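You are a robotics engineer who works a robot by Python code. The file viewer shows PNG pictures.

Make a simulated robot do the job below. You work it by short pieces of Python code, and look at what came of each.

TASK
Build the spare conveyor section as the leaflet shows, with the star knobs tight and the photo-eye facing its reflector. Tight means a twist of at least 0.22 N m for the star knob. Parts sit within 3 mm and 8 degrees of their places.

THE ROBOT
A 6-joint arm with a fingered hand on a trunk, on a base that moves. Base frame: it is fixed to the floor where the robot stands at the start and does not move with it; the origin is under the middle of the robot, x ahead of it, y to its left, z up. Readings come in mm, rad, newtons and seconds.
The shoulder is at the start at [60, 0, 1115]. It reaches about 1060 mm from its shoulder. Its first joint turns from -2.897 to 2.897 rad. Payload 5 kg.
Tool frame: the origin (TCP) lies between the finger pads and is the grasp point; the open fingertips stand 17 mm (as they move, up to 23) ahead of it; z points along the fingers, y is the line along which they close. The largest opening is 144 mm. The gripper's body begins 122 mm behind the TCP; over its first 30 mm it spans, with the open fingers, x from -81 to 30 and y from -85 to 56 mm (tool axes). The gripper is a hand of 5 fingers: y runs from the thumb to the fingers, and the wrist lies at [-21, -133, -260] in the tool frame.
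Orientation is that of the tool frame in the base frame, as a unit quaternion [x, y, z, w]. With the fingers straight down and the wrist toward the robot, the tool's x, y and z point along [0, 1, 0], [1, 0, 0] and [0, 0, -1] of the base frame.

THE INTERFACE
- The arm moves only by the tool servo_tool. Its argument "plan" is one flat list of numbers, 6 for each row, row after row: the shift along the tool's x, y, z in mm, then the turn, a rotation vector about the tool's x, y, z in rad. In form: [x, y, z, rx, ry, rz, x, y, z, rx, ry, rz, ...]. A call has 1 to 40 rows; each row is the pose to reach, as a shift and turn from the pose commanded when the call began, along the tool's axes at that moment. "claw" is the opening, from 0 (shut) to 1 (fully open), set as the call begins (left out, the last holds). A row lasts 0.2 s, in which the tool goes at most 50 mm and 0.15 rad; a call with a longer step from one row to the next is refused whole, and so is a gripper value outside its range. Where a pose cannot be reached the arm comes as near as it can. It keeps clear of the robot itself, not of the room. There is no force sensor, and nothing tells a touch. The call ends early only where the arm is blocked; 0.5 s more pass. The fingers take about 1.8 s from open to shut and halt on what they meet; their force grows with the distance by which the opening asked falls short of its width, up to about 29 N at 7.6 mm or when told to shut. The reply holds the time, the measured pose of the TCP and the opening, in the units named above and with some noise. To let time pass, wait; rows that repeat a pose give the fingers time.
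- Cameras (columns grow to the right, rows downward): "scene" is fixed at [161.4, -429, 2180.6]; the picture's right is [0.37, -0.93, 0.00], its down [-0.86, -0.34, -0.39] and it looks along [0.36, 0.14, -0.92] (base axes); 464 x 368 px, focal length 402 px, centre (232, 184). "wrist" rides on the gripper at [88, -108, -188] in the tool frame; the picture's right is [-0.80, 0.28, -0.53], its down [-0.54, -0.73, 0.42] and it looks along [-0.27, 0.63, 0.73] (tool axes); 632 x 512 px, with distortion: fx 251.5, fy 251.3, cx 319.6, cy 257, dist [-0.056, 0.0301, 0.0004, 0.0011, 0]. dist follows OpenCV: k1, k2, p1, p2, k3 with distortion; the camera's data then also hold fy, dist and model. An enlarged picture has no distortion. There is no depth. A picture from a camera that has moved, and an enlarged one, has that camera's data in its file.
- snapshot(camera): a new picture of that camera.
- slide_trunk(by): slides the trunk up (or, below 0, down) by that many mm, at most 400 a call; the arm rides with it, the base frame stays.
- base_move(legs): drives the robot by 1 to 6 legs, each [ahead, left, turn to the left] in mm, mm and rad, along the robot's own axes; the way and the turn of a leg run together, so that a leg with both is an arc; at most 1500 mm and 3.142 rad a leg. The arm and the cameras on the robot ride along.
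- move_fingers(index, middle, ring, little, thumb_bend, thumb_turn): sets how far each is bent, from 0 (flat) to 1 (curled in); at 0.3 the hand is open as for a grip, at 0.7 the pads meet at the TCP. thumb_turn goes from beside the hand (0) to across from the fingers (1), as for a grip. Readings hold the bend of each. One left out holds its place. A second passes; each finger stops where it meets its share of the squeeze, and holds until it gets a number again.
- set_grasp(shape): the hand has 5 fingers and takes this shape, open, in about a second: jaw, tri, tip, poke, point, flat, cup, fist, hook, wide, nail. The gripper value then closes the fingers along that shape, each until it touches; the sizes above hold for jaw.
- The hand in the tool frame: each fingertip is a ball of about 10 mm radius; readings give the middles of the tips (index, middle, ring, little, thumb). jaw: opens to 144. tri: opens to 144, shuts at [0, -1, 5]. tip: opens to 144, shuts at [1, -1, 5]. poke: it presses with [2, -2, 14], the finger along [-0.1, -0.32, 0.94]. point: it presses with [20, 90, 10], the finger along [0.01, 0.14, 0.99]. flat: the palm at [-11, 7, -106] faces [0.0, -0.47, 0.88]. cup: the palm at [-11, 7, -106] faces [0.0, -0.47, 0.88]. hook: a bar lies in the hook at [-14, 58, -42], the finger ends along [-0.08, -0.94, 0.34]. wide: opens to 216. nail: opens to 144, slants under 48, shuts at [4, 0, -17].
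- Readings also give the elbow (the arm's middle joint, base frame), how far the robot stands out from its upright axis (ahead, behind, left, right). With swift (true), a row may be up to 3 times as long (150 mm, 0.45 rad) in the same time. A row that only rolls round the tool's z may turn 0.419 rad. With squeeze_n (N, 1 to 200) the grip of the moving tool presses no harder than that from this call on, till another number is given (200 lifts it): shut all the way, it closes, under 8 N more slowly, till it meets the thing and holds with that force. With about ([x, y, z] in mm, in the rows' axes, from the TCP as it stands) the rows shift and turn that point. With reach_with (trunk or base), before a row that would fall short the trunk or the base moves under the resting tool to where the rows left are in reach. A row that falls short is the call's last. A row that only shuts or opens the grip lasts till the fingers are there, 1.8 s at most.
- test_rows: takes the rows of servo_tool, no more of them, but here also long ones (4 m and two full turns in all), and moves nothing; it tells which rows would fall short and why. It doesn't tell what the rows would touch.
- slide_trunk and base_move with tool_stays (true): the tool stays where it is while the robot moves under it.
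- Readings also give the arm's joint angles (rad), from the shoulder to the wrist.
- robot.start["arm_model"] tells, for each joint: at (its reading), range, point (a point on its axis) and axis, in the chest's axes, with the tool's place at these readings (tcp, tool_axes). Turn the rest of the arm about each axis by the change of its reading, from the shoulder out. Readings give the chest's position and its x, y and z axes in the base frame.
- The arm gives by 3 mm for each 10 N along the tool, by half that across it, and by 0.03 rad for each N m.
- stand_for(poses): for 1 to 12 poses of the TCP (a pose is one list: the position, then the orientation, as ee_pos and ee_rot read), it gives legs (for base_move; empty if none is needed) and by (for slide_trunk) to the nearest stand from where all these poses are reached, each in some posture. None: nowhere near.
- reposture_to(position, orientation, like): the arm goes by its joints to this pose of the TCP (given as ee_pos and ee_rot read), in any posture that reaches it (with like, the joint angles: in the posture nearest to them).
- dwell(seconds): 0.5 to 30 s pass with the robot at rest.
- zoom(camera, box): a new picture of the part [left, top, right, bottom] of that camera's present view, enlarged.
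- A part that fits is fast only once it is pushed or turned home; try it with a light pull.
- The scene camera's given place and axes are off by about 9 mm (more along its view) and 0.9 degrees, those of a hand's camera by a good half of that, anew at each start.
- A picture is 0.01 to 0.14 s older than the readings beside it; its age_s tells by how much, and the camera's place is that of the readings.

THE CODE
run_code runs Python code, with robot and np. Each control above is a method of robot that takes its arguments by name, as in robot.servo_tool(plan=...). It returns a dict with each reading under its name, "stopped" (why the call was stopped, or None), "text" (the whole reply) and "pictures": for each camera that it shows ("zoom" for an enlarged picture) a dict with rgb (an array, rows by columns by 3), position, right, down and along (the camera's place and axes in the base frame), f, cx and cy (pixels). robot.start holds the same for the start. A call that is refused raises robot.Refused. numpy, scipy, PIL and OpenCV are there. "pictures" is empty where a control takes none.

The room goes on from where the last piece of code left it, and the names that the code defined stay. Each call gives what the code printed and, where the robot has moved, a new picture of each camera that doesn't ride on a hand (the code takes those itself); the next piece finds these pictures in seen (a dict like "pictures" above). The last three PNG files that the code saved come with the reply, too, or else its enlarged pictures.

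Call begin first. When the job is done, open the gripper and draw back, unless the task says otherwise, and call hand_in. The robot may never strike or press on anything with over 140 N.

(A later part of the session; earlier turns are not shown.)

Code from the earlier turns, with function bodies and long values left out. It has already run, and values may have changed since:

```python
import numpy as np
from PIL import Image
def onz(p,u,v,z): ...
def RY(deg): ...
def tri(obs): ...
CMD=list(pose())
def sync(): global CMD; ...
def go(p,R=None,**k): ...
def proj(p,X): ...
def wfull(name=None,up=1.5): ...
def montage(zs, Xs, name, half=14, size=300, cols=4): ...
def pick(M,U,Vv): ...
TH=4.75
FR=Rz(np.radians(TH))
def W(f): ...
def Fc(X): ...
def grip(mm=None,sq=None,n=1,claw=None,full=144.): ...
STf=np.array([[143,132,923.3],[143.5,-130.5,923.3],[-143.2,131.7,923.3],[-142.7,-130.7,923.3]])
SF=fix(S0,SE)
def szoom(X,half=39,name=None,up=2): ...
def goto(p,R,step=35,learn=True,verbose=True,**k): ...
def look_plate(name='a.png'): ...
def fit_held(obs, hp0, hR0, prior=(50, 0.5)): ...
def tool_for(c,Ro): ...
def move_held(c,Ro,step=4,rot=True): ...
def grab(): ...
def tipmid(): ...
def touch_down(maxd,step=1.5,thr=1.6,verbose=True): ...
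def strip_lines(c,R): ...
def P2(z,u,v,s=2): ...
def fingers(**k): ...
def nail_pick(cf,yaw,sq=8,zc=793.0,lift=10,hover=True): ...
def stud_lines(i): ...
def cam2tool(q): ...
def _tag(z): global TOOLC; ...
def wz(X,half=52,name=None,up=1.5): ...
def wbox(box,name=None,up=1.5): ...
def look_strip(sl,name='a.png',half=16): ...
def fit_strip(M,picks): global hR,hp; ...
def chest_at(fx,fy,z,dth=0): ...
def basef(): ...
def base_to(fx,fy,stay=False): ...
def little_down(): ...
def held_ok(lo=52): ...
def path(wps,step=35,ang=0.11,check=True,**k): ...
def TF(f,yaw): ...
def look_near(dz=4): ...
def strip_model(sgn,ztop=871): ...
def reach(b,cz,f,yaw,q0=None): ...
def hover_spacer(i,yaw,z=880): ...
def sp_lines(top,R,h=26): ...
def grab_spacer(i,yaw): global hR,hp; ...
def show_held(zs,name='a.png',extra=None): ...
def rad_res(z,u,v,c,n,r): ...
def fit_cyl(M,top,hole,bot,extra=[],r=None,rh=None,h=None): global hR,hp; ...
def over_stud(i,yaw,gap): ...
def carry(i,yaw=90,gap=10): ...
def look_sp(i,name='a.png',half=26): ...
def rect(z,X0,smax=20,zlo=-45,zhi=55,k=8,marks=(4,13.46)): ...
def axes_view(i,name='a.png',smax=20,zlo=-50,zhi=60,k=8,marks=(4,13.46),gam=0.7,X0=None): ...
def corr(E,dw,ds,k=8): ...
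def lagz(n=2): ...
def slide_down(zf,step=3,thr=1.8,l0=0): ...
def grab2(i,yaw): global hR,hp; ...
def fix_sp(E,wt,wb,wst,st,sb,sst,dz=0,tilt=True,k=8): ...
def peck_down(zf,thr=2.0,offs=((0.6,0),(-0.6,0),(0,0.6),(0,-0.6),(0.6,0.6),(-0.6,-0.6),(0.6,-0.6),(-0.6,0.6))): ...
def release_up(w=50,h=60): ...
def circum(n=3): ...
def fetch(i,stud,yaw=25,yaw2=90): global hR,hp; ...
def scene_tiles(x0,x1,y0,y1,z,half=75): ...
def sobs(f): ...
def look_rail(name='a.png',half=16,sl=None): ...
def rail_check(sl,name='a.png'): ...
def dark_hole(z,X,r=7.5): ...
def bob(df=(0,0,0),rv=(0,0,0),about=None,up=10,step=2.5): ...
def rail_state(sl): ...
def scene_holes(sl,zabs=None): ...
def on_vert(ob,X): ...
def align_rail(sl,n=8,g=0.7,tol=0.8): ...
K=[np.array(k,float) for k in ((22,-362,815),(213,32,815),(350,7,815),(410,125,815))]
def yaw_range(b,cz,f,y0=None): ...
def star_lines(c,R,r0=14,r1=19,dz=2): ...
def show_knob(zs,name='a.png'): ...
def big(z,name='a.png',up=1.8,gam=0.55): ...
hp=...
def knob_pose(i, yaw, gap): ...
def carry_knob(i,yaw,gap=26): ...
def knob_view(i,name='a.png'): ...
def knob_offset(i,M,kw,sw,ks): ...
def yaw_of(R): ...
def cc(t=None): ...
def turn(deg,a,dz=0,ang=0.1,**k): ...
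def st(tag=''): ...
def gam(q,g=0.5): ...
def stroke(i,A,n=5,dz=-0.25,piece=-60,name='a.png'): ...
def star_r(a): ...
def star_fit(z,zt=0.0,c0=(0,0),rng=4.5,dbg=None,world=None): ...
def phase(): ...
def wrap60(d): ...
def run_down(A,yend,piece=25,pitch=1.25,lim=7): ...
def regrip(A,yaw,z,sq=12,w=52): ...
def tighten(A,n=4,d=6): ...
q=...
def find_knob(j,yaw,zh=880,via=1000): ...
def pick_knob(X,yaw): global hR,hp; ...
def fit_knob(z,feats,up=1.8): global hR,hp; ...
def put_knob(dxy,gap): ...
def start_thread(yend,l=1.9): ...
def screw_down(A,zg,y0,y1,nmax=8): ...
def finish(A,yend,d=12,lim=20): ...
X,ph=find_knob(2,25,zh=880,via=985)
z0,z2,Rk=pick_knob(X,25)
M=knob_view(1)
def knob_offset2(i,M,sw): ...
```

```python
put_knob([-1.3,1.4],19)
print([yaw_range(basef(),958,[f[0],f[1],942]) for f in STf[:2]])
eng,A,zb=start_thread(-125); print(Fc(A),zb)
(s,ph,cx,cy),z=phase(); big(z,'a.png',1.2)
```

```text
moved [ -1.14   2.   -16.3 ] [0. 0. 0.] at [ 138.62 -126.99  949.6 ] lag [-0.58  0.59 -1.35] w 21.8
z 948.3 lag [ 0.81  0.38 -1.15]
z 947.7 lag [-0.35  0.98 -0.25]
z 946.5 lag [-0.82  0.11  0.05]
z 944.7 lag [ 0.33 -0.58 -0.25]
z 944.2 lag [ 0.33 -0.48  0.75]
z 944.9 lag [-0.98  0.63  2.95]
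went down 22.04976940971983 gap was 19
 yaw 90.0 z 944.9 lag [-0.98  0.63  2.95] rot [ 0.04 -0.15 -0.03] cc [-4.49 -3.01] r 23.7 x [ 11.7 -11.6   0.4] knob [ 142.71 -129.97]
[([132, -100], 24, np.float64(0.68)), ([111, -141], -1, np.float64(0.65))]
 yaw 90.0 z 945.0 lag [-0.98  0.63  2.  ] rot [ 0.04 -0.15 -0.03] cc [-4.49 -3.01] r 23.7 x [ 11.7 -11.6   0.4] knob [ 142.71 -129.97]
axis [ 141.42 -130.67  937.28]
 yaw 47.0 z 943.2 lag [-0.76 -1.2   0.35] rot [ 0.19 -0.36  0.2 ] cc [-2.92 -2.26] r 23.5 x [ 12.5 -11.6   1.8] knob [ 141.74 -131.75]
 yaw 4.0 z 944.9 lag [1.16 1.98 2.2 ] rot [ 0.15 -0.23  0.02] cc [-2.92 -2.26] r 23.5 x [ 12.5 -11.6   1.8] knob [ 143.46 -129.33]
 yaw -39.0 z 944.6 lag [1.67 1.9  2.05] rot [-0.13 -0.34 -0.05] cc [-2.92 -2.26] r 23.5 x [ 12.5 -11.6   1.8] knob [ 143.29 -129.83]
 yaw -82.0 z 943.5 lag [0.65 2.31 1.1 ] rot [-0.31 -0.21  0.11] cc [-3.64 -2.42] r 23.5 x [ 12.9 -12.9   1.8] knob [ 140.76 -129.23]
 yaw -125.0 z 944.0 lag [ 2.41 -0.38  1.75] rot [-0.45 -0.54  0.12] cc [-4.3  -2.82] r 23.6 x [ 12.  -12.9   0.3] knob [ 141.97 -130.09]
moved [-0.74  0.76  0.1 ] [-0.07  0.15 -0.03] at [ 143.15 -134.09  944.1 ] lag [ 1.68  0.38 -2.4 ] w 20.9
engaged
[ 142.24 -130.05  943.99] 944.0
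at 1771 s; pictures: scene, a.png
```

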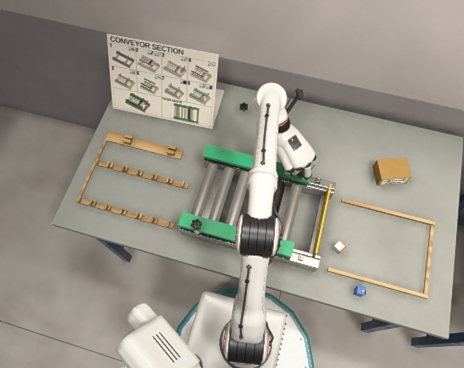

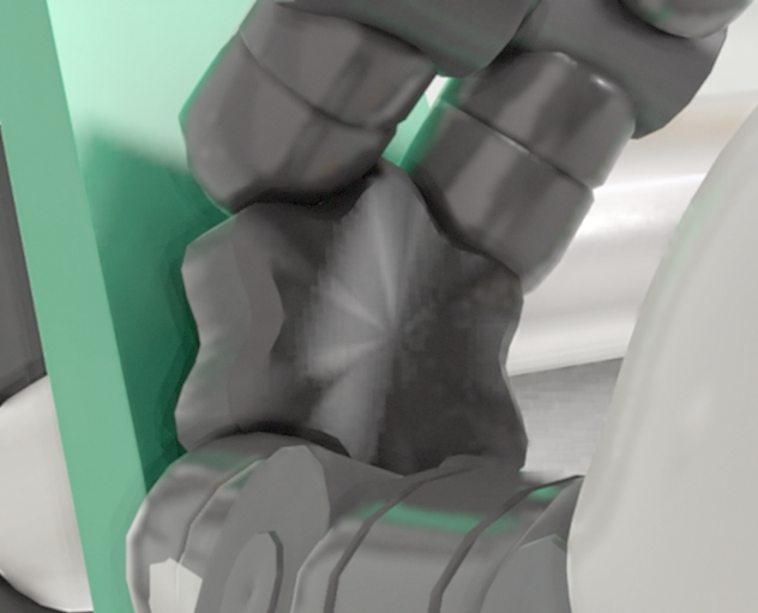

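```python
def screw_n(A,zg,y0,y1,n):
    for k in range(n):
        regrip(A,y0,zg); hit,z=run_down(A,y1,piece=(y0-y1)/round((y0-y1)/44),lim=10); zg-=1.25*(y0-y1)/360
        if hit: break
    big(z,'a.png',1.2); return hit,zg
hit,zg=screw_n(A,zb-1.0,95,-125,5); print(hit,zg)
```

```text
grip w 52.5 tips [[12.6, 35.9, 4.8], [-12.0, 35.9, 6.0], [-36.5, -10.2, -78.5], [-51.3, -12.2, -89.5], [-0.7, -38.4, 4.0]] bend [0.55, 0.55, 0.95, 0.97, 0.55, 1.0]
grip w 22.5 tips [[12.9, 19.3, 5.7], [-13.3, 20.1, 6.3], [-34.3, -9.6, -88.8], [-52.2, -8.6, -97.1], [-0.6, -23.8, 3.9]] bend [0.64, 0.64, 1.0, 1.0, 0.63, 1.0]
grip yaw 95.0 z 942.8 lag [-0.03  1.23 -0.2 ] rot [-0.11  0.11  0.12] cc [-0.8  -0.07] r 23.7 x [ 12.9 -13.3  -0.6] knob [ 143.11 -129.81]
phase 21.0 score 1.11 0.3 -0.1
y51 sl-3 lz-0.9 rz0.28; y7 sl-3 lz-0.6 rz0.02; y-37 sl-4 lz-1.1 rz-0.01; y-81 sl-2 lz0.0 rz0.03; y-125 sl-5 lz-0.3 rz0.45; 
 yaw -125.0 z 941.9 lag [-0.87 -0.05 -0.34] rot [-0.47  0.05  0.45] cc [0.92 0.67] r 23.7 x [ 13.1 -11.9  -0.3] knob [ 142.32 -130.35]
grip w 53.4 tips [[11.8, 36.3, 6.5], [-11.5, 36.5, 5.6], [-35.7, -11.6, -79.5], [-52.4, -10.8, -88.2], [-0.5, -37.8, 4.0]] bend [0.55, 0.55, 0.96, 0.96, 0.55, 1.0]
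grip w 24.9 tips [[12.7, 20.1, 5.8], [-11.2, 21.0, 5.7], [-34.8, -10.3, -82.5], [-51.8, -10.0, -91.9], [-0.1, -24.5, 3.4]] bend [0.64, 0.64, 0.97, 0.98, 0.62, 1.0]
grip yaw 95.0 z 941.6 lag [-0.3   0.45 -0.64] rot [-0.11  0.11  0.01] cc [-1.3  -0.25] r 24.3 x [ 11.8 -12.3  -0.1] knob [ 143.35 -130.72]
phase -5.0 score 1.06 0.3 0.7
y51 sl-2 lz0.3 rz-0.08; y7 sl-3 lz0.7 rz0.18; y-37 sl-5 lz0.4 rz0.30; y-81 sl-4 lz0.6 rz0.27; y-125 sl-6 lz-0.1 rz-0.02; 
 yaw -125.0 z 941.4 lag [ 1.1  -0.42 -0.07] rot [-0.12 -0.32 -0.02] cc [-0.7   0.05] r 23.8 x [ 13.5 -11.9  -0.7] knob [ 143.32 -129.29]
grip w 51.4 tips [[12.6, 36.3, 5.3], [-12.0, 35.6, 6.3], [-35.4, -8.8, -79.0], [-50.3, -10.9, -88.0], [0.4, -37.1, 3.8]] bend [0.56, 0.55, 0.95, 0.96, 0.56, 1.0]
grip w 25.2 tips [[11.0, 22.5, 5.4], [-13.4, 22.9, 6.4], [-34.7, -9.0, -82.8], [-51.7, -10.7, -92.4], [-0.1, -23.2, 4.8]] bend [0.63, 0.63, 0.97, 0.98, 0.63, 1.0]
grip yaw 95.0 z 942.4 lag [-1.13  1.32  0.93] rot [ 0.   -0.    0.23] cc [0.51 0.59] r 24.6 x [ 12.1 -12.3  -0.4] knob [ 140.64 -129.18]
phase -29.0 score 1.10 0.7 -0.1
y51 sl-2 lz0.5 rz0.17; y7 sl-1 lz-0.3 rz0.18; y-37 sl0 lz-0.5 rz0.25; y-81 sl1 lz-1.0 rz0.03; y-125 sl-2 lz-1.0 rz0.12; 
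 yaw -125.0 z 939.7 lag [ 0.03 -0.03 -1.01] rot [ 0.07 -0.15  0.12] cc [-0.91  1.24] r 24.5 x [ 12.3 -13.3   1. ] knob [ 141.39 -129.75]
grip w 52.2 tips [[12.2, 35.6, 5.9], [-13.6, 35.8, 5.0], [-35.0, -9.7, -78.7], [-52.3, -11.5, -87.7], [0.0, -37.1, 4.4]] bend [0.55, 0.55, 0.95, 0.96, 0.56, 1.0]
grip w 25.6 tips [[12.6, 20.5, 5.9], [-13.1, 21.0, 5.0], [-35.6, -9.2, -80.8], [-50.5, -11.0, -89.6], [0.0, -25.0, 4.2]] bend [0.64, 0.64, 0.96, 0.97, 0.62, 1.0]
grip yaw 95.0 z 939.0 lag [-0.3   0.45 -1.71] rot [0.11 0.   0.12] cc [-1.41 -0.54] r 24.5 x [ 12.7 -13.1   0. ] knob [ 143.49 -131.  ]
phase 10.0 score 1.12 -0.1 1.5
y51 sl0 lz-1.8 rz0.17; y7 sl0 lz-2.0 rz0.27; y-37 sl-2 lz-1.1 rz0.30; y-81 sl0 lz-1.0 rz0.14; y-125 sl-1 lz-1.0 rz0.12; 
 yaw -125.0 z 938.9 lag [ 0.61  0.93 -1.04] rot [-0.36  0.01  0.12] cc [0.29 1.05] r 24.1 x [ 13.3 -12.4   1.4] knob [ 143.07 -129.32]
grip w 53.0 tips [[11.9, 35.7, 5.7], [-12.4, 36.3, 5.7], [-35.4, -9.5, -80.1], [-52.1, -11.6, -88.1], [0.4, -37.6, 4.3]] bend [0.55, 0.55, 0.96, 0.96, 0.55, 1.0]
grip w 22.6 tips [[13.2, 19.2, 6.4], [-11.4, 19.7, 5.0], [-35.5, -8.3, -88.5], [-50.6, -9.4, -95.6], [0.3, -25.8, 4.2]] bend [0.64, 0.65, 0.99, 1.0, 0.62, 1.0]
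grip yaw 95.0 z 939.5 lag [ 1.46  1.01 -0.44] rot [ 0.11  0.   -0.11] cc [-0.51 -0.61] r 24.1 x [ 13.2 -13.3  -0.3] knob [ 144.34 -130.6 ]
phase -10.0 score 1.07 0.3 0.3
y51 sl-3 lz-1.5 rz0.06; y7 sl-3 lz-1.4 rz0.34; y-37 sl-6 lz-1.4 rz0.15; y-81 sl-5 lz-1.4 rz0.03; y-125 sl-5 lz-1.9 rz0.23; 
 yaw -125.0 z 937.3 lag [-0.64 -0.87 -1.88] rot [-0.15 -0.07  0.23] cc [-2.89 -0.23] r 23.9 x [ 12.7 -13.3  -0.2] knob [ 139.93 -128.26]
False 939.1805555555554
at 1897 s; pictures: scene, a.png
```

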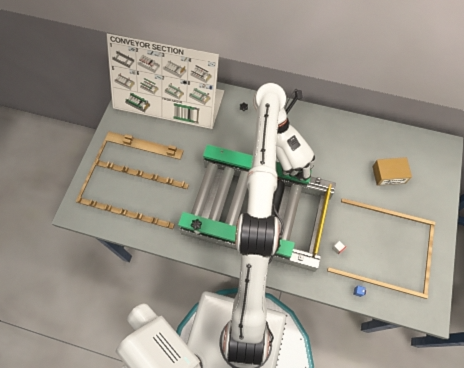

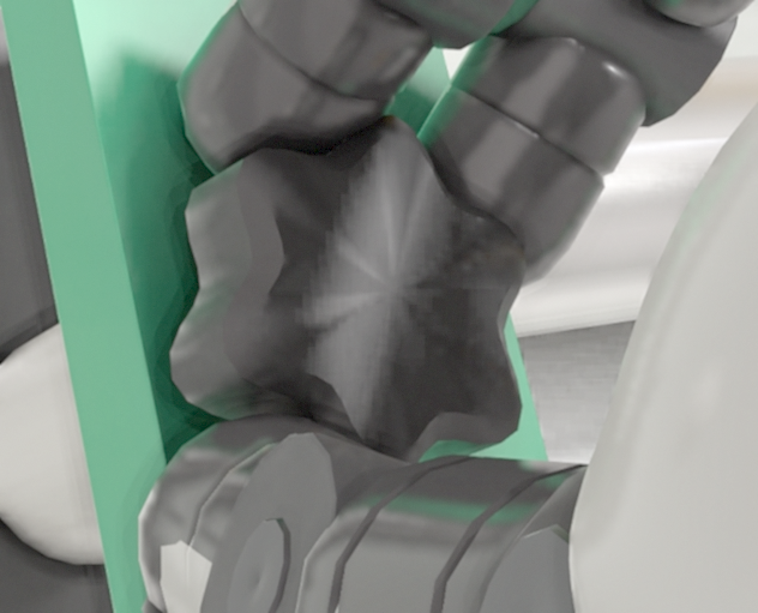

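```python
for k in range(3):
    regrip(A,95,937.5); hit,z=finish(A,-125)
    if hit: break
big(z,'a.png',1.2)
```

```text
grip w 53.9 tips [[12.8, 35.8, 4.7], [-12.6, 36.4, 5.6], [-34.3, -8.9, -80.3], [-51.3, -12.0, -89.0], [0.3, -37.9, 3.4]] bend [0.55, 0.55, 0.96, 0.97, 0.55, 1.0]
grip w 33.5 tips [[12.9, 26.5, 4.9], [-13.1, 24.7, 5.5], [-35.2, -9.8, -79.2], [-52.0, -11.6, -86.9], [-0.1, -29.4, 3.9]] bend [0.61, 0.62, 0.95, 0.96, 0.6, 1.0]
grip yaw 95.0 z 936.5 lag [ 0.78  0.16 -1.  ] rot [ 0.   -0.11  0.01] cc [-0.95  1.65] r 26.1 x [ 12.1 -13.1  -0.2] knob [ 143.92 -129.16]
y83 sl-3 rz0.19; y71 sl-3 rz0.24; y59 sl-3 rz0.35; y47 sl-5 rz0.18; y35 sl-5 rz0.35; y23 sl-5 rz0.15; y11 sl-5 rz0.10; y-1 sl-7 rz0.14; y-13 sl-6 rz0.06; y-25 sl-7 rz0.21; y-37 sl-7 rz0.25; y-49 sl-8 rz0.41; y-61 sl-10 rz0.44; y-73 sl-15 rz0.51; y-85 sl-14 rz0.35; y-97 sl-12 rz0.30; y-109 sl-15 rz0.36; y-121 sl-13 rz0.60; 
grip w 54.5 tips [[12.0, 38.0, 5.0], [-13.0, 35.7, 4.7], [-34.9, -9.7, -78.8], [-51.0, -11.7, -88.5], [0.4, -38.0, 3.6]] bend [0.55, 0.56, 0.95, 0.96, 0.54, 1.0]
grip w 19.0 tips [[12.7, 15.3, 4.8], [-11.3, 20.4, 6.6], [-35.1, -10.0, -82.8], [-51.9, -11.4, -91.9], [1.0, -21.5, 4.6]] bend [0.67, 0.64, 0.97, 0.98, 0.64, 1.0]
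grip yaw 95.0 z 936.5 lag [-1.79 -0.63 -1.  ] rot [-0.11 -0.    0.12] cc [-3.48  0.19] r 22.1 x [ 12.7 -12.3   1. ] knob [ 143.99 -131.17]
y83 sl-7 rz0.30; y71 sl-14 rz0.36; y59 sl-23 rz0.48; 
STALL
 yaw 59.0 z 936.6 lag [-0.43 -0.13 -0.78] rot [-0.07  0.14  0.48] cc [-1.39  1.29] r 20.8 x [ 13.6 -13.2  -1.3] knob [ 143.15 -130.62]
at 1957 s; pictures: scene, a.png
```

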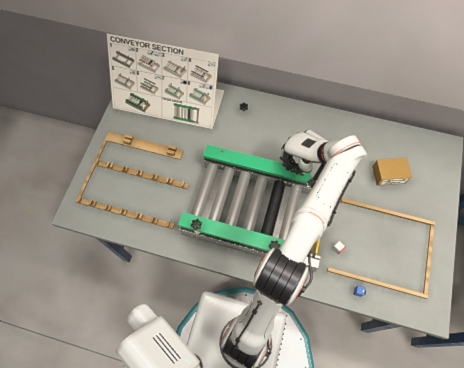

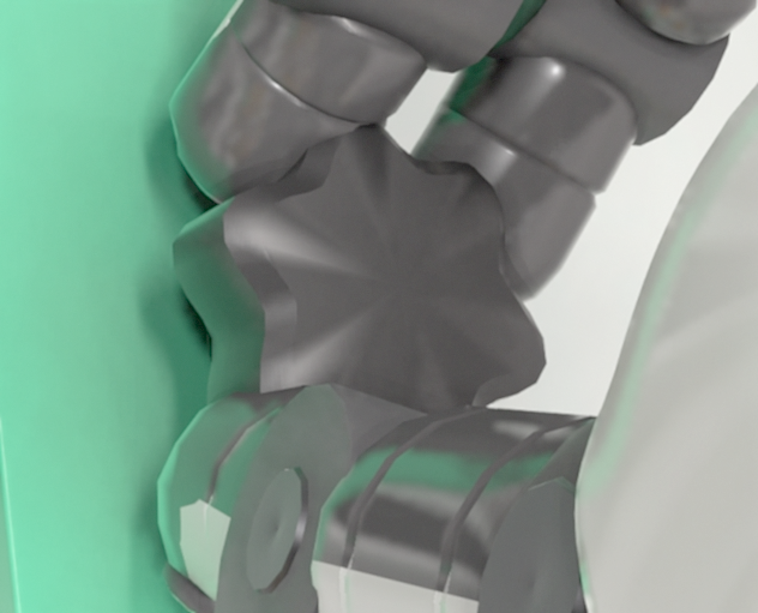

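```python
regrip(A,95,940.3); hit,z=finish(A,-125,d=10)
big(z,'a.png',1.2)
```

```text
grip w 51.6 tips [[11.9, 36.0, 5.4], [-12.3, 35.6, 5.9], [-34.9, -9.7, -79.2], [-51.1, -11.8, -87.3], [-0.4, -36.9, 3.2]] bend [0.56, 0.56, 0.95, 0.96, 0.56, 1.0]
grip w 24.4 tips [[12.7, 20.1, 5.4], [-13.0, 19.1, 4.6], [-34.7, -10.2, -82.4], [-50.9, -10.7, -91.0], [0.6, -26.3, 4.4]] bend [0.65, 0.65, 0.97, 0.98, 0.61, 1.0]
grip yaw 95.0 z 939.5 lag [ 0.79  1.47 -0.8 ] rot [ 0.   -0.11  0.01] cc [ 0.97 -1.99] r 24.3 x [ 12.9 -11.8   0.6] knob [ 142.33 -131.64]
y85 sl-7 rz0.59; y75 sl-11 rz0.38; y65 sl-16 rz0.55; y55 sl-18 rz0.59; y45 sl-20 rz0.48; y35 sl-21 rz0.45; y25 sl-24 rz0.92; y15 sl-27 rz0.87; y5 sl-30 rz0.80; y-5 sl-32 rz0.82; y-15 sl-33 rz1.17; y-25 sl-40 rz0.71; y-35 sl-47 rz0.92; 
STALL
 yaw -35.0 z 940.2 lag [5.18 6.73 0.35] rot [ 0.19 -0.67  0.92] cc [-9.09  1.35] r 24.7 x [ 11.7 -11.3   1.1] knob [ 142.63 -131.02]
at 1984 s; pictures: scene, a.png
```

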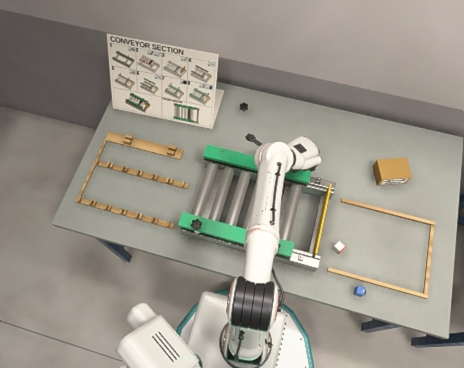

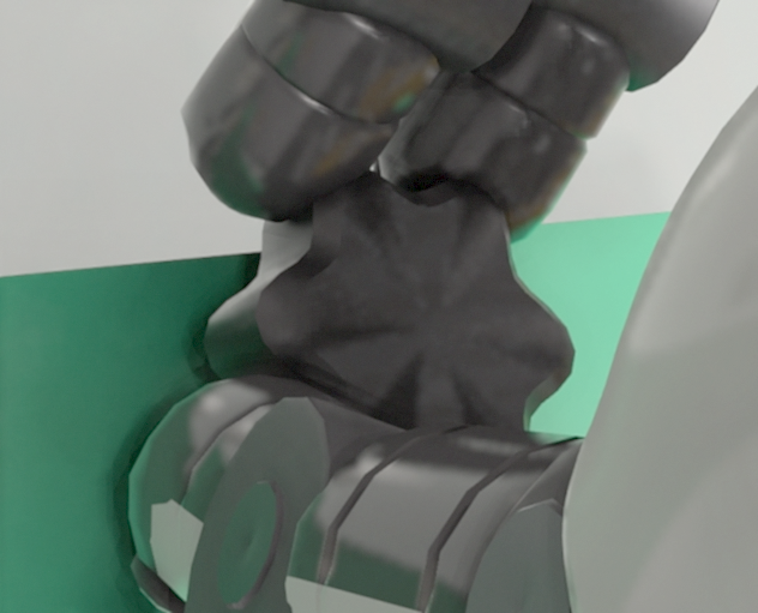

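```python
grip(56,sq=12,n=2); st(); go(CMD[0]+[0,0,55],CMD[1],step=15,verbose=False)
goto(W([60,0,1000]),RY(TH+10))
pts=[W([143.5,-130.5,940]),W([143,132,923.3]),W([-143.3,130.8,940]),W([-142.6,-131.6,940])]
zs=[gam(szoom(X),0.6) for X in pts]
M=montage(zs,pts,'a.png',half=25,size=400)
```

```text
grip w 57.6 tips [[11.3, 38.0, 4.7], [-12.1, 39.0, 5.0], [-35.3, -10.1, -79.0], [-50.8, -11.6, -87.2], [0.1, -39.7, 4.0]] bend [0.54, 0.54, 0.95, 0.96, 0.54, 1.0]
 yaw -35.0 z 939.6 lag [-1.36  0.55 -0.25] rot [ 0.   -0.    0.09] cc [-2.03  0.26] r 40.0 x [ 11.3 -12.1   0.1] knob [ 139.12 -130.74]
at [ 59.18   1.42 997.7 ] err [-0.82  1.42 -2.3 ] rot [-0.15 -0.17 -0.05] w 57.6 q [-0.19 -0.2   2.   -0.25  0.81 -0.15]
at 1989 s; pictures: scene, a.png
```

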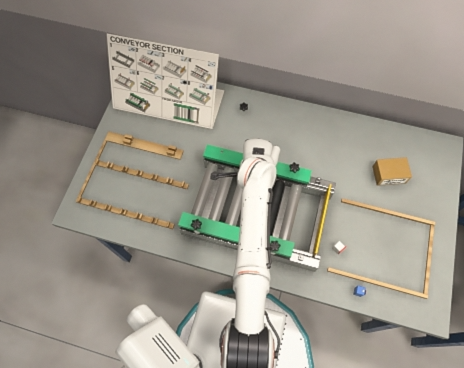

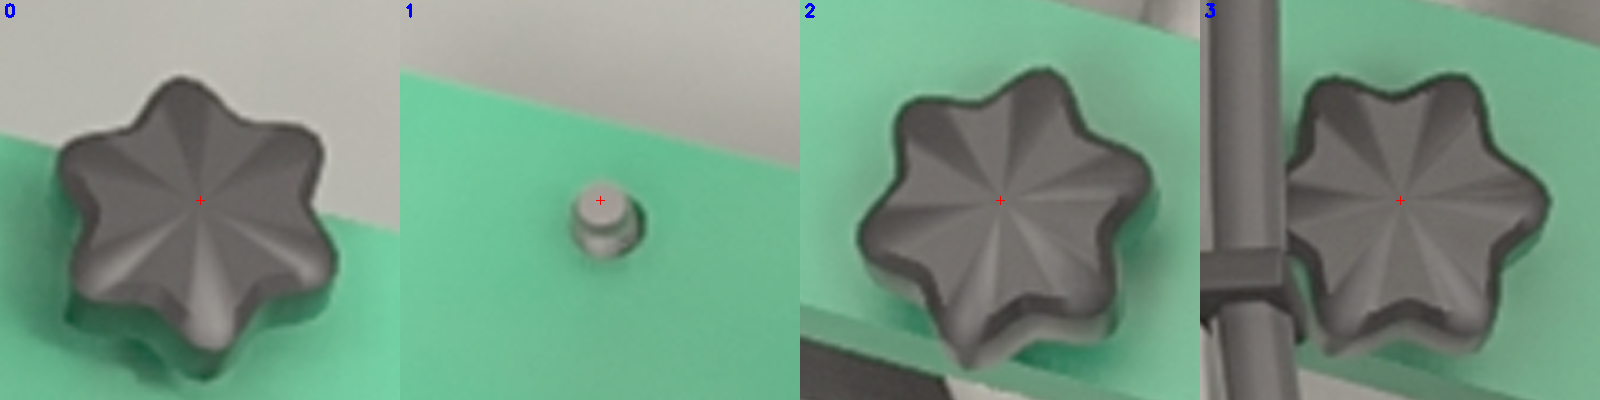

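```python
for uv in ((214,127),(112,110)): print('bottom',Fc(onz(SF,*uv,800)))
print('foot',Fc(onz(SF,224,91,800)))
for zt in (1040,1070,1100): print('top',Fc(onz(SF,219.5,54,zt)),Fc(onz(SF,107,34,zt)))
for b in ((-490,-20),(-490,20),(-490,60)):
    print(b,[None if (q:=reach(b,958,[410,125,z],y)) is None else q.round(2).tolist() for y in (25,35) for z in (821,965)],yaw_range(b,958,[143,132,942]))
```

```text
bottom [297.17 217.8  800.  ]
bottom [261.72 646.87 800.  ]
foot [473.94 229.59 800.  ]
top [ 459.1   230.94 1040.  ] [ 439.1   664.47 1040.  ]
top [ 434.64  221.69 1070.  ] [ 415.16  643.89 1070.  ]
top [ 410.18  212.43 1100.  ] [ 391.23  623.3  1100.  ]
(-490, -20) [[-0.07, 1.0, 0.74, 0.04, 0.93, -0.73], None, [-0.05, 1.09, 0.59, 0.11, 1.09, -0.99], None] ([127, -121], 15, np.float64(0.66))
(-490, 20) [[-0.02, 0.99, 0.77, 0.08, 0.94, -0.81], None, [0.01, 1.08, 0.61, 0.14, 1.1, -1.06], None] ([123, -129], 11, np.float64(0.66))
(-490, 60) [[0.04, 0.99, 0.77, 0.12, 0.96, -0.88], None, [0.06, 1.08, 0.61, 0.15, 1.13, -1.13], None] ([119, -133], 7, np.float64(0.65))
at 1989 s; pictures: none, as the robot has not moved
```

```python
go(W([60,-120,1010]),RY(TH+10),verbose=False)
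base_to(-492,10); sync()
R=RY(TH+20)
path([(W([260,60,985]),R),(W([330,70,900]),R)],verbose=False)
goto(W([410,122,880]),R,step=15)
f=K[3]; c=W([f[0],f[1],821.5]); z=wz(c,45); dbg=[]
s,ph,cx,cy=star_fit(z,0,rng=8,dbg=dbg,world=(c,R)); X=c+R@[cx,cy,0]; print('score',s,'phase',ph,'knob',Fc(X)); Image.fromarray(dbg[0]).resize((600,600)).save('a.png')
z=wfull('b.png')
```

```text
[133.1, -308.3, 0.1] None
t 1992.0 p [ 687.5 -259.8 1011.7] yaw 14.7 err [0. 0. 0.] [0. 0. 0.] w 57.3 q [ 0.13 -0.22  1.98  0.01  0.89 -0.65] chest z 958.4 
base [-489.53    5.88]
at [407.79 122.37 878.4 ] err [-2.21  0.37 -1.6 ] rot [-0.25  0.05 -0.1 ] w 57.3 q [-0.05  0.95  0.7  -0.06  1.03 -0.64]
score 1.3065298706828536 phase 5.0 knob [411.09 126.67 821.5 ]
at 1997 s; pictures: scene, a.png, b.png
```

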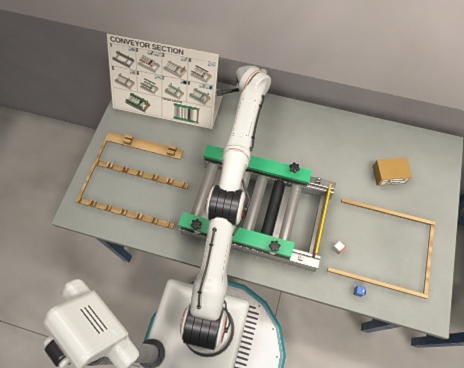

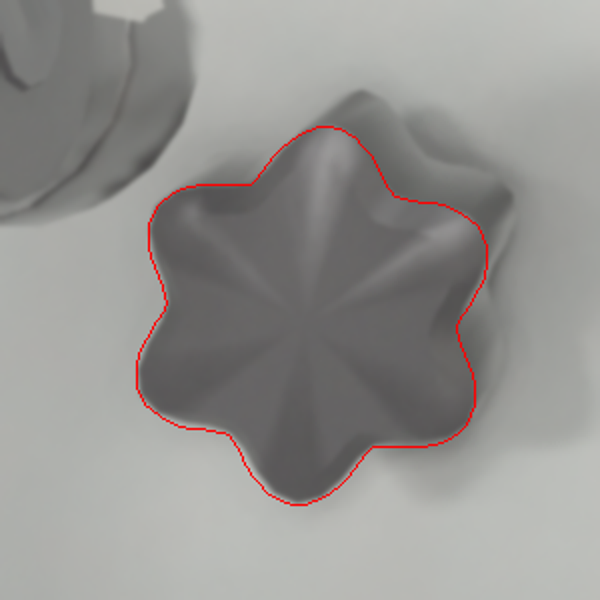

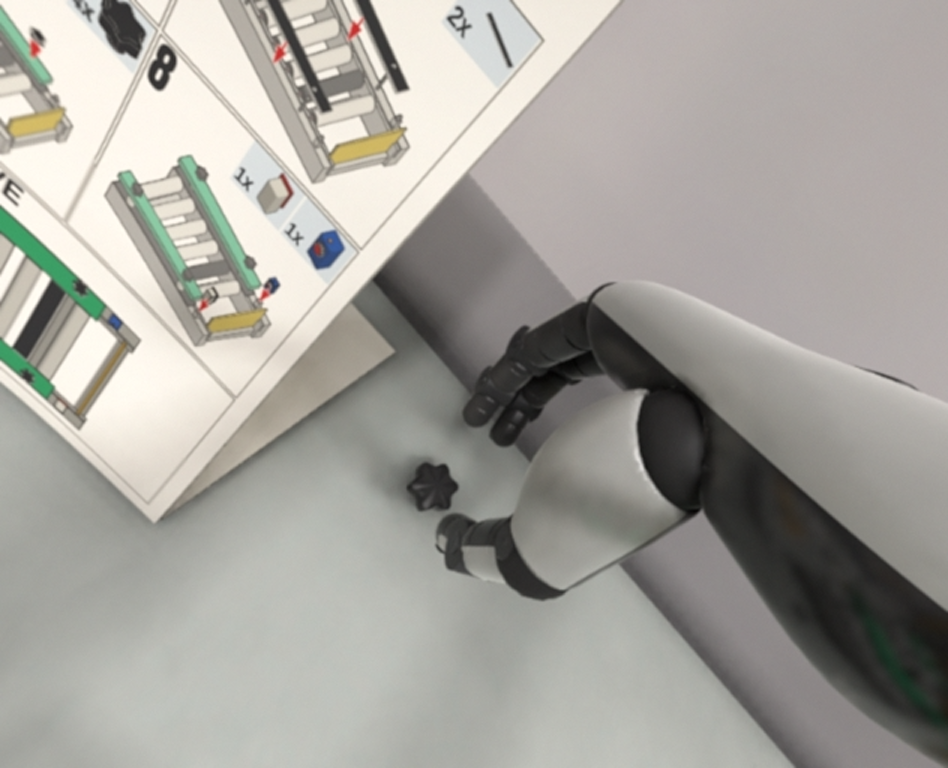

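```python
zl=wbox([40,90,250,260],'c.png')
z0,z2,Rk=pick_knob(X,20)
import shutil; Image.open('c.png').save('a.png'); big(z2,'b.png')
```

```text
grip w 49.2 tips [[12.0, 34.9, 5.8], [-12.9, 33.9, 5.3], [-35.3, -10.1, -79.0], [-51.2, -12.4, -88.8], [0.1, -33.8, 3.6]] bend [0.56, 0.57, 0.95, 0.97, 0.57, 1.0]
at [410.21 126.08 819.8 ] err [ 0.06 -0.25 -1.7 ] rot [-0.25  0.05 -0.1 ] w 49.5 q [-0.06  0.97  0.8   0.01  0.88 -0.63]
grip w 26.0 tips [[11.4, 19.7, 5.2], [-11.1, 22.4, 4.8], [-35.3, -10.0, -83.0], [-51.4, -11.7, -92.3], [-0.5, -25.5, 3.9]] bend [0.65, 0.63, 0.97, 0.98, 0.62, 1.0]
moved [-0.91 -0.12 25.6 ] [0. 0. 0.] at [409.4  125.95 845.7 ] lag [-0.76 -0.38 -0.8 ] w 23.9
cc [-3.12 -0.58] 24.411017780726866
at 2004 s; pictures: scene, c.png, a.png, b.png
```

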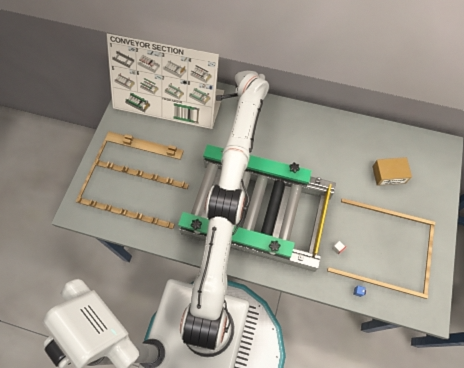

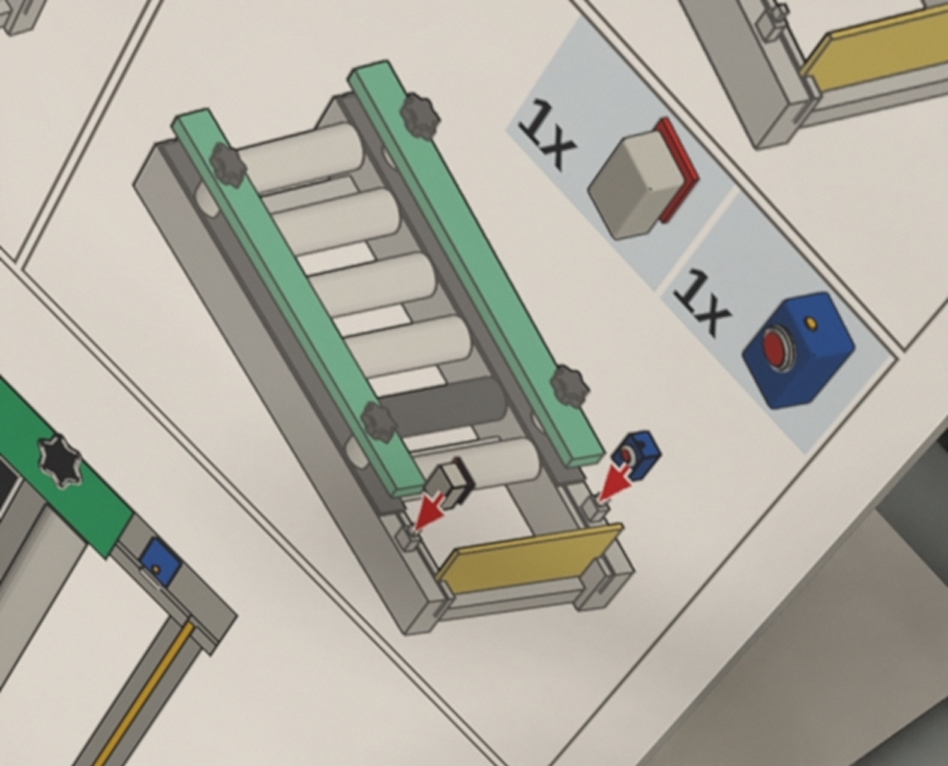

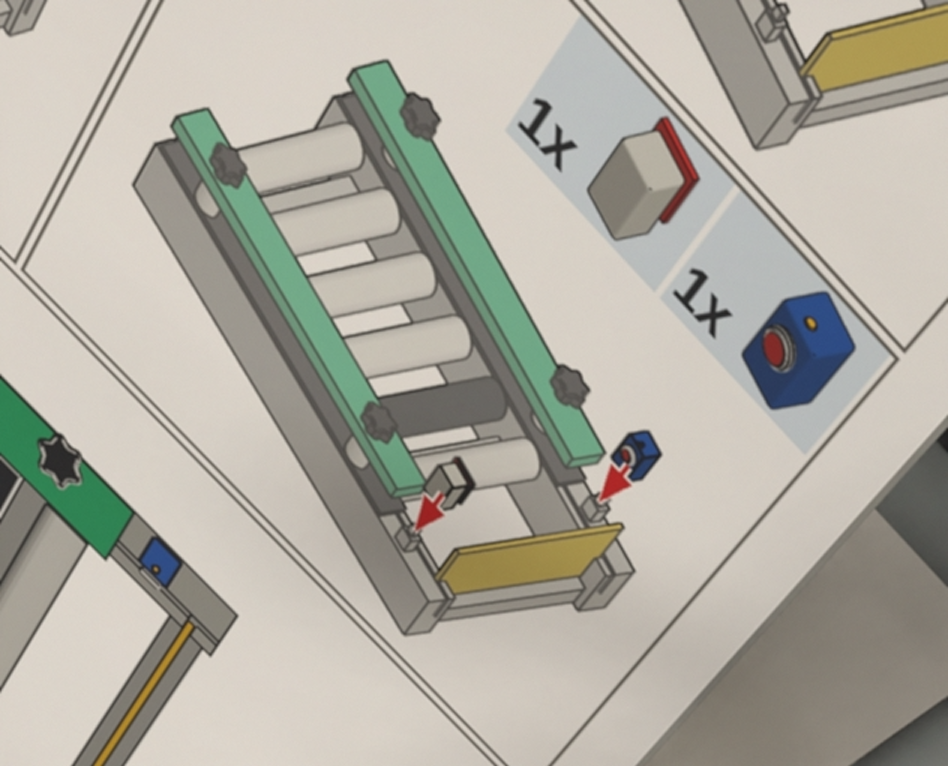

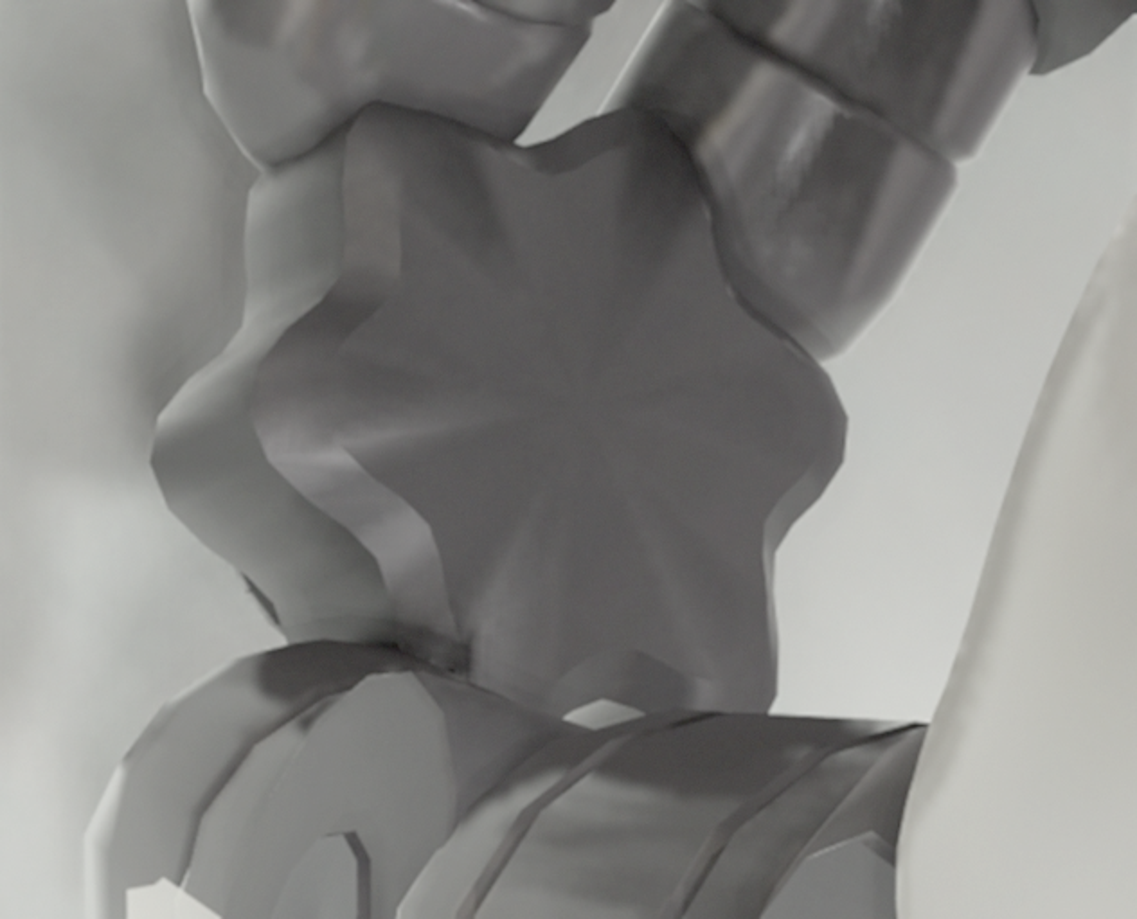

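```python
fit_knob(z2,[('c',0,585,405),('L',0,252,408),('Lb',0,150,462),('V',30,340,275),('Vt',30,401,278),('Vb',30,242,328),('V',-30,378,560),('Vt',-30,431,527),('V',90,522,147),('Vt',90,551,175),('L',180,848,420),('Vt',210,764,526),('V',270,604,699),('Vt',270,628,649)])
path([(W([400,115,890]),CMD[1]),(W([320,70,930]),CMD[1]),(W([250,70,990]),CMD[1])],step=20,verbose=False)
carry_knob(0,100,24)
M=knob_view(0)
```

```text
res [ 0.02  0.05  0.16  0.15  0.18  0.15  0.14 -0.17 -0.13  0.27 -0.1   0.11 -0.01 -0.11 -0.08 -0.09  0.17 -0.05  0.06  0.03 -0.15  0.05  0.16 -0.04  0.01  0.12
 -0.39 -0.09]
held [-2.21  0.65 -2.81] [  1.03   1.09 -28.23]
axis [ 0.01 -0.02  1.  ] tilt 1.5
at [140.7  129.92 968.7 ] err [-0.27 -1.13  0.75] rot [0.14 0.06 0.2 ] w 24.0 q [ 0.04  0.49  1.23  0.05  1.89 -2.44]
knob top [143.06 132.38 970.54] bottom [143.   132.45 947.04]
at 2013 s; pictures: scene, a.png
```

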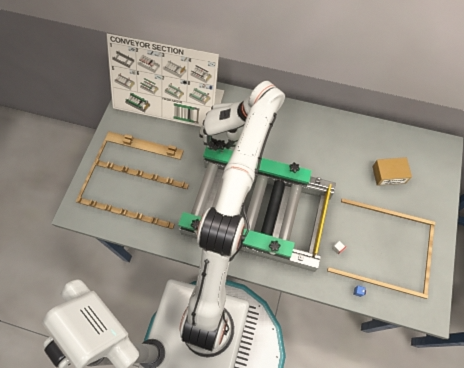

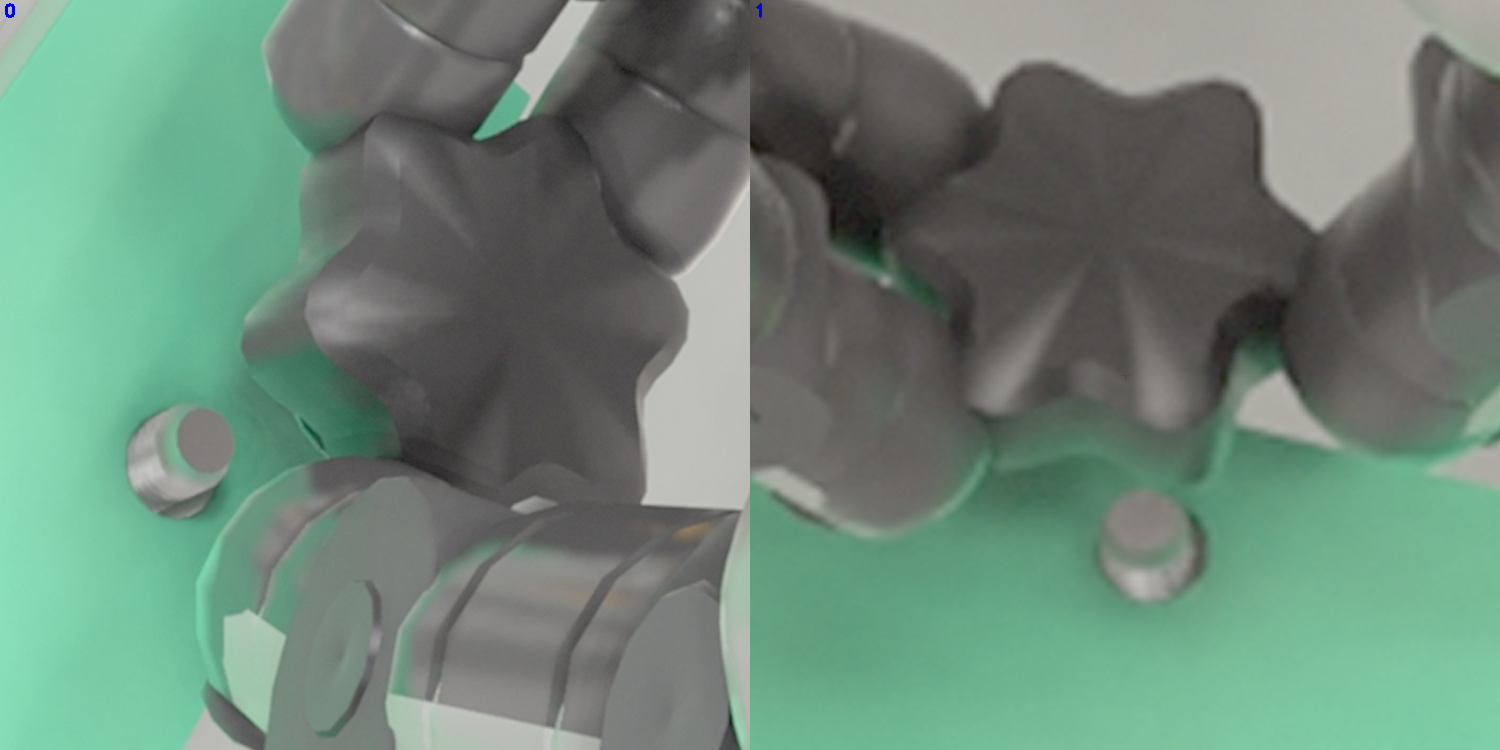

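```python
Y=Fc(onz(*pick(M,1145,521),923.3)); print('stud in scene',Y); STf[0][:2]=Y[:2]
d,dw,ds=knob_offset2(0,M,(205,440))
d2=knob_offset(0,M,(523,311),(205,440),(1108,235))
```

```text
stud in scene [142.73 131.41 923.3 ]
score 0.90 1.0 [143.46 132.45 968.54]
score 1.02 1.0 [144.96 133.13 968.54]
tri [ 3.12  2.25 43.28] [0.67 0.67] [0.66 0.66] wrist only [ 2.78  1.91 44.04] scene only [ 2.8   1.89 44.04]
knob [144.34 132.78 970.18] [0.48 0.48] stud [141.1  130.63 925.17] [0.66 0.66] diff [ 3.24  2.15 45.01]
at 2013 s; pictures: b.png
```

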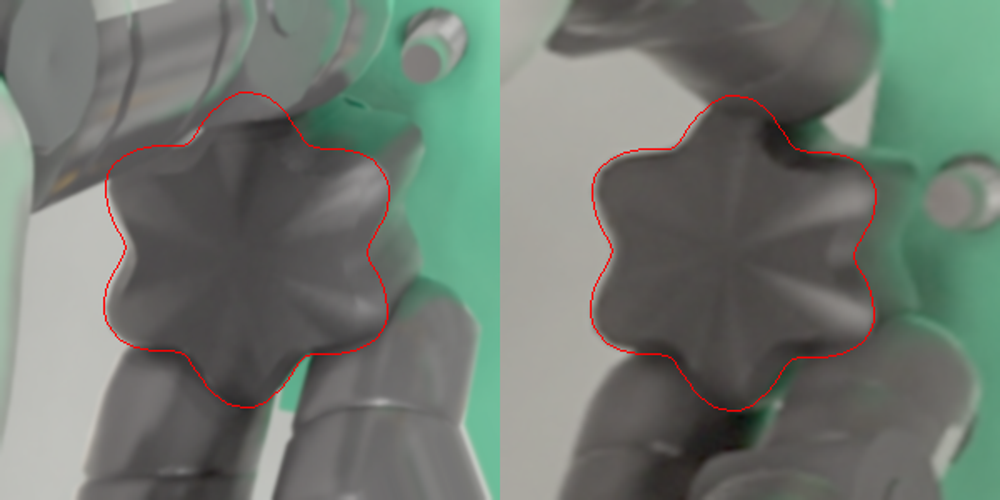

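```python
put_knob([-3.0,-2.1],21.5)
print(yaw_range(basef(),958,[143,132,942]))
eng,A,zb=start_thread(-112); print(Fc(A),zb)
(s,ph,cx,cy),z=phase(); big(z,'a.png',1.2)
```

```text
moved [ -2.04  -0.43 -21.4 ] [-0.01  0.11  0.  ] at [138.66 129.48 947.3 ] lag [ 0.8   0.99 -2.45] w 24.3
z 948.7 lag [ 0.92 -1.13  0.45]
z 944.8 lag [ 0.79 -0.31 -1.95]
z 944.5 lag [-0.92 -0.37 -0.75]
z 943.7 lag [-0.31 -0.22 -0.05]
z 943.5 lag [-0.12 -0.34  1.25]
z 943.3 lag [-0.02 -0.45  2.55]
z 944.0 lag [ 0.81 -0.01  4.75]
went down 24.247162667797852 gap was 21.5
 yaw 100.1 z 944.0 lag [ 0.81 -0.01  4.75] rot [-0.02 -0.08 -0.01] cc [-3.58 -0.84] r 24.4 x [ 12.  -12.8   0.2] knob [142.35 128.27]
([124, -128], 12, np.float64(0.66))
 yaw 100.1 z 944.4 lag [ 0.81 -0.01  2.3 ] rot [-0.02 -0.08 -0.01] cc [-3.58 -0.84] r 24.4 x [ 12.  -12.8   0.2] knob [142.35 128.27]
axis [139.89 129.46 936.95]
 yaw 57.7 z 942.2 lag [-0.5   0.39  0.25] rot [0.25 0.2  0.05] cc [-3.48 -0.45] r 24.1 x [ 12.  -12.2  -0.1] knob [139.94 128.26]
 yaw 15.3 z 943.5 lag [0.1  1.59 1.69] rot [0.19 0.31 0.05] cc [-4.19 -0.25] r 24.4 x [ 12.  -13.5  -0.1] knob [139.71 128.87]
 yaw -27.2 z 943.0 lag [2.   1.14 1.34] rot [ 0.06 -0.27 -0.1 ] cc [-4.05  0.6 ] r 23.7 x [ 12.  -13.5   1.1] knob [141.03 128.92]
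 yaw -69.6 z 943.2 lag [2.03 0.7  1.69] rot [ 0.14 -0.47 -0.08] cc [-4.76 -0.04] r 24.0 x [ 11.5 -13.5  -0.2] knob [139.26 129.86]
 yaw -112.0 z 941.9 lag [ 2.5  -0.41  0.54] rot [-0.17 -0.37  0.02] cc [-2.46 -0.11] r 23.6 x [ 12.9 -12.6  -0.2] knob [142.38 129.81]
moved [-0.1   0.01  0.3 ] [-0.11  0.03 -0.13] at [144.52 128.8  942.2 ] lag [ 2.4 -0.4 -2.2] w 24.1
engaged
[140.46 129.14 942.79] 941.9
at 2037 s; pictures: scene, a.png
```

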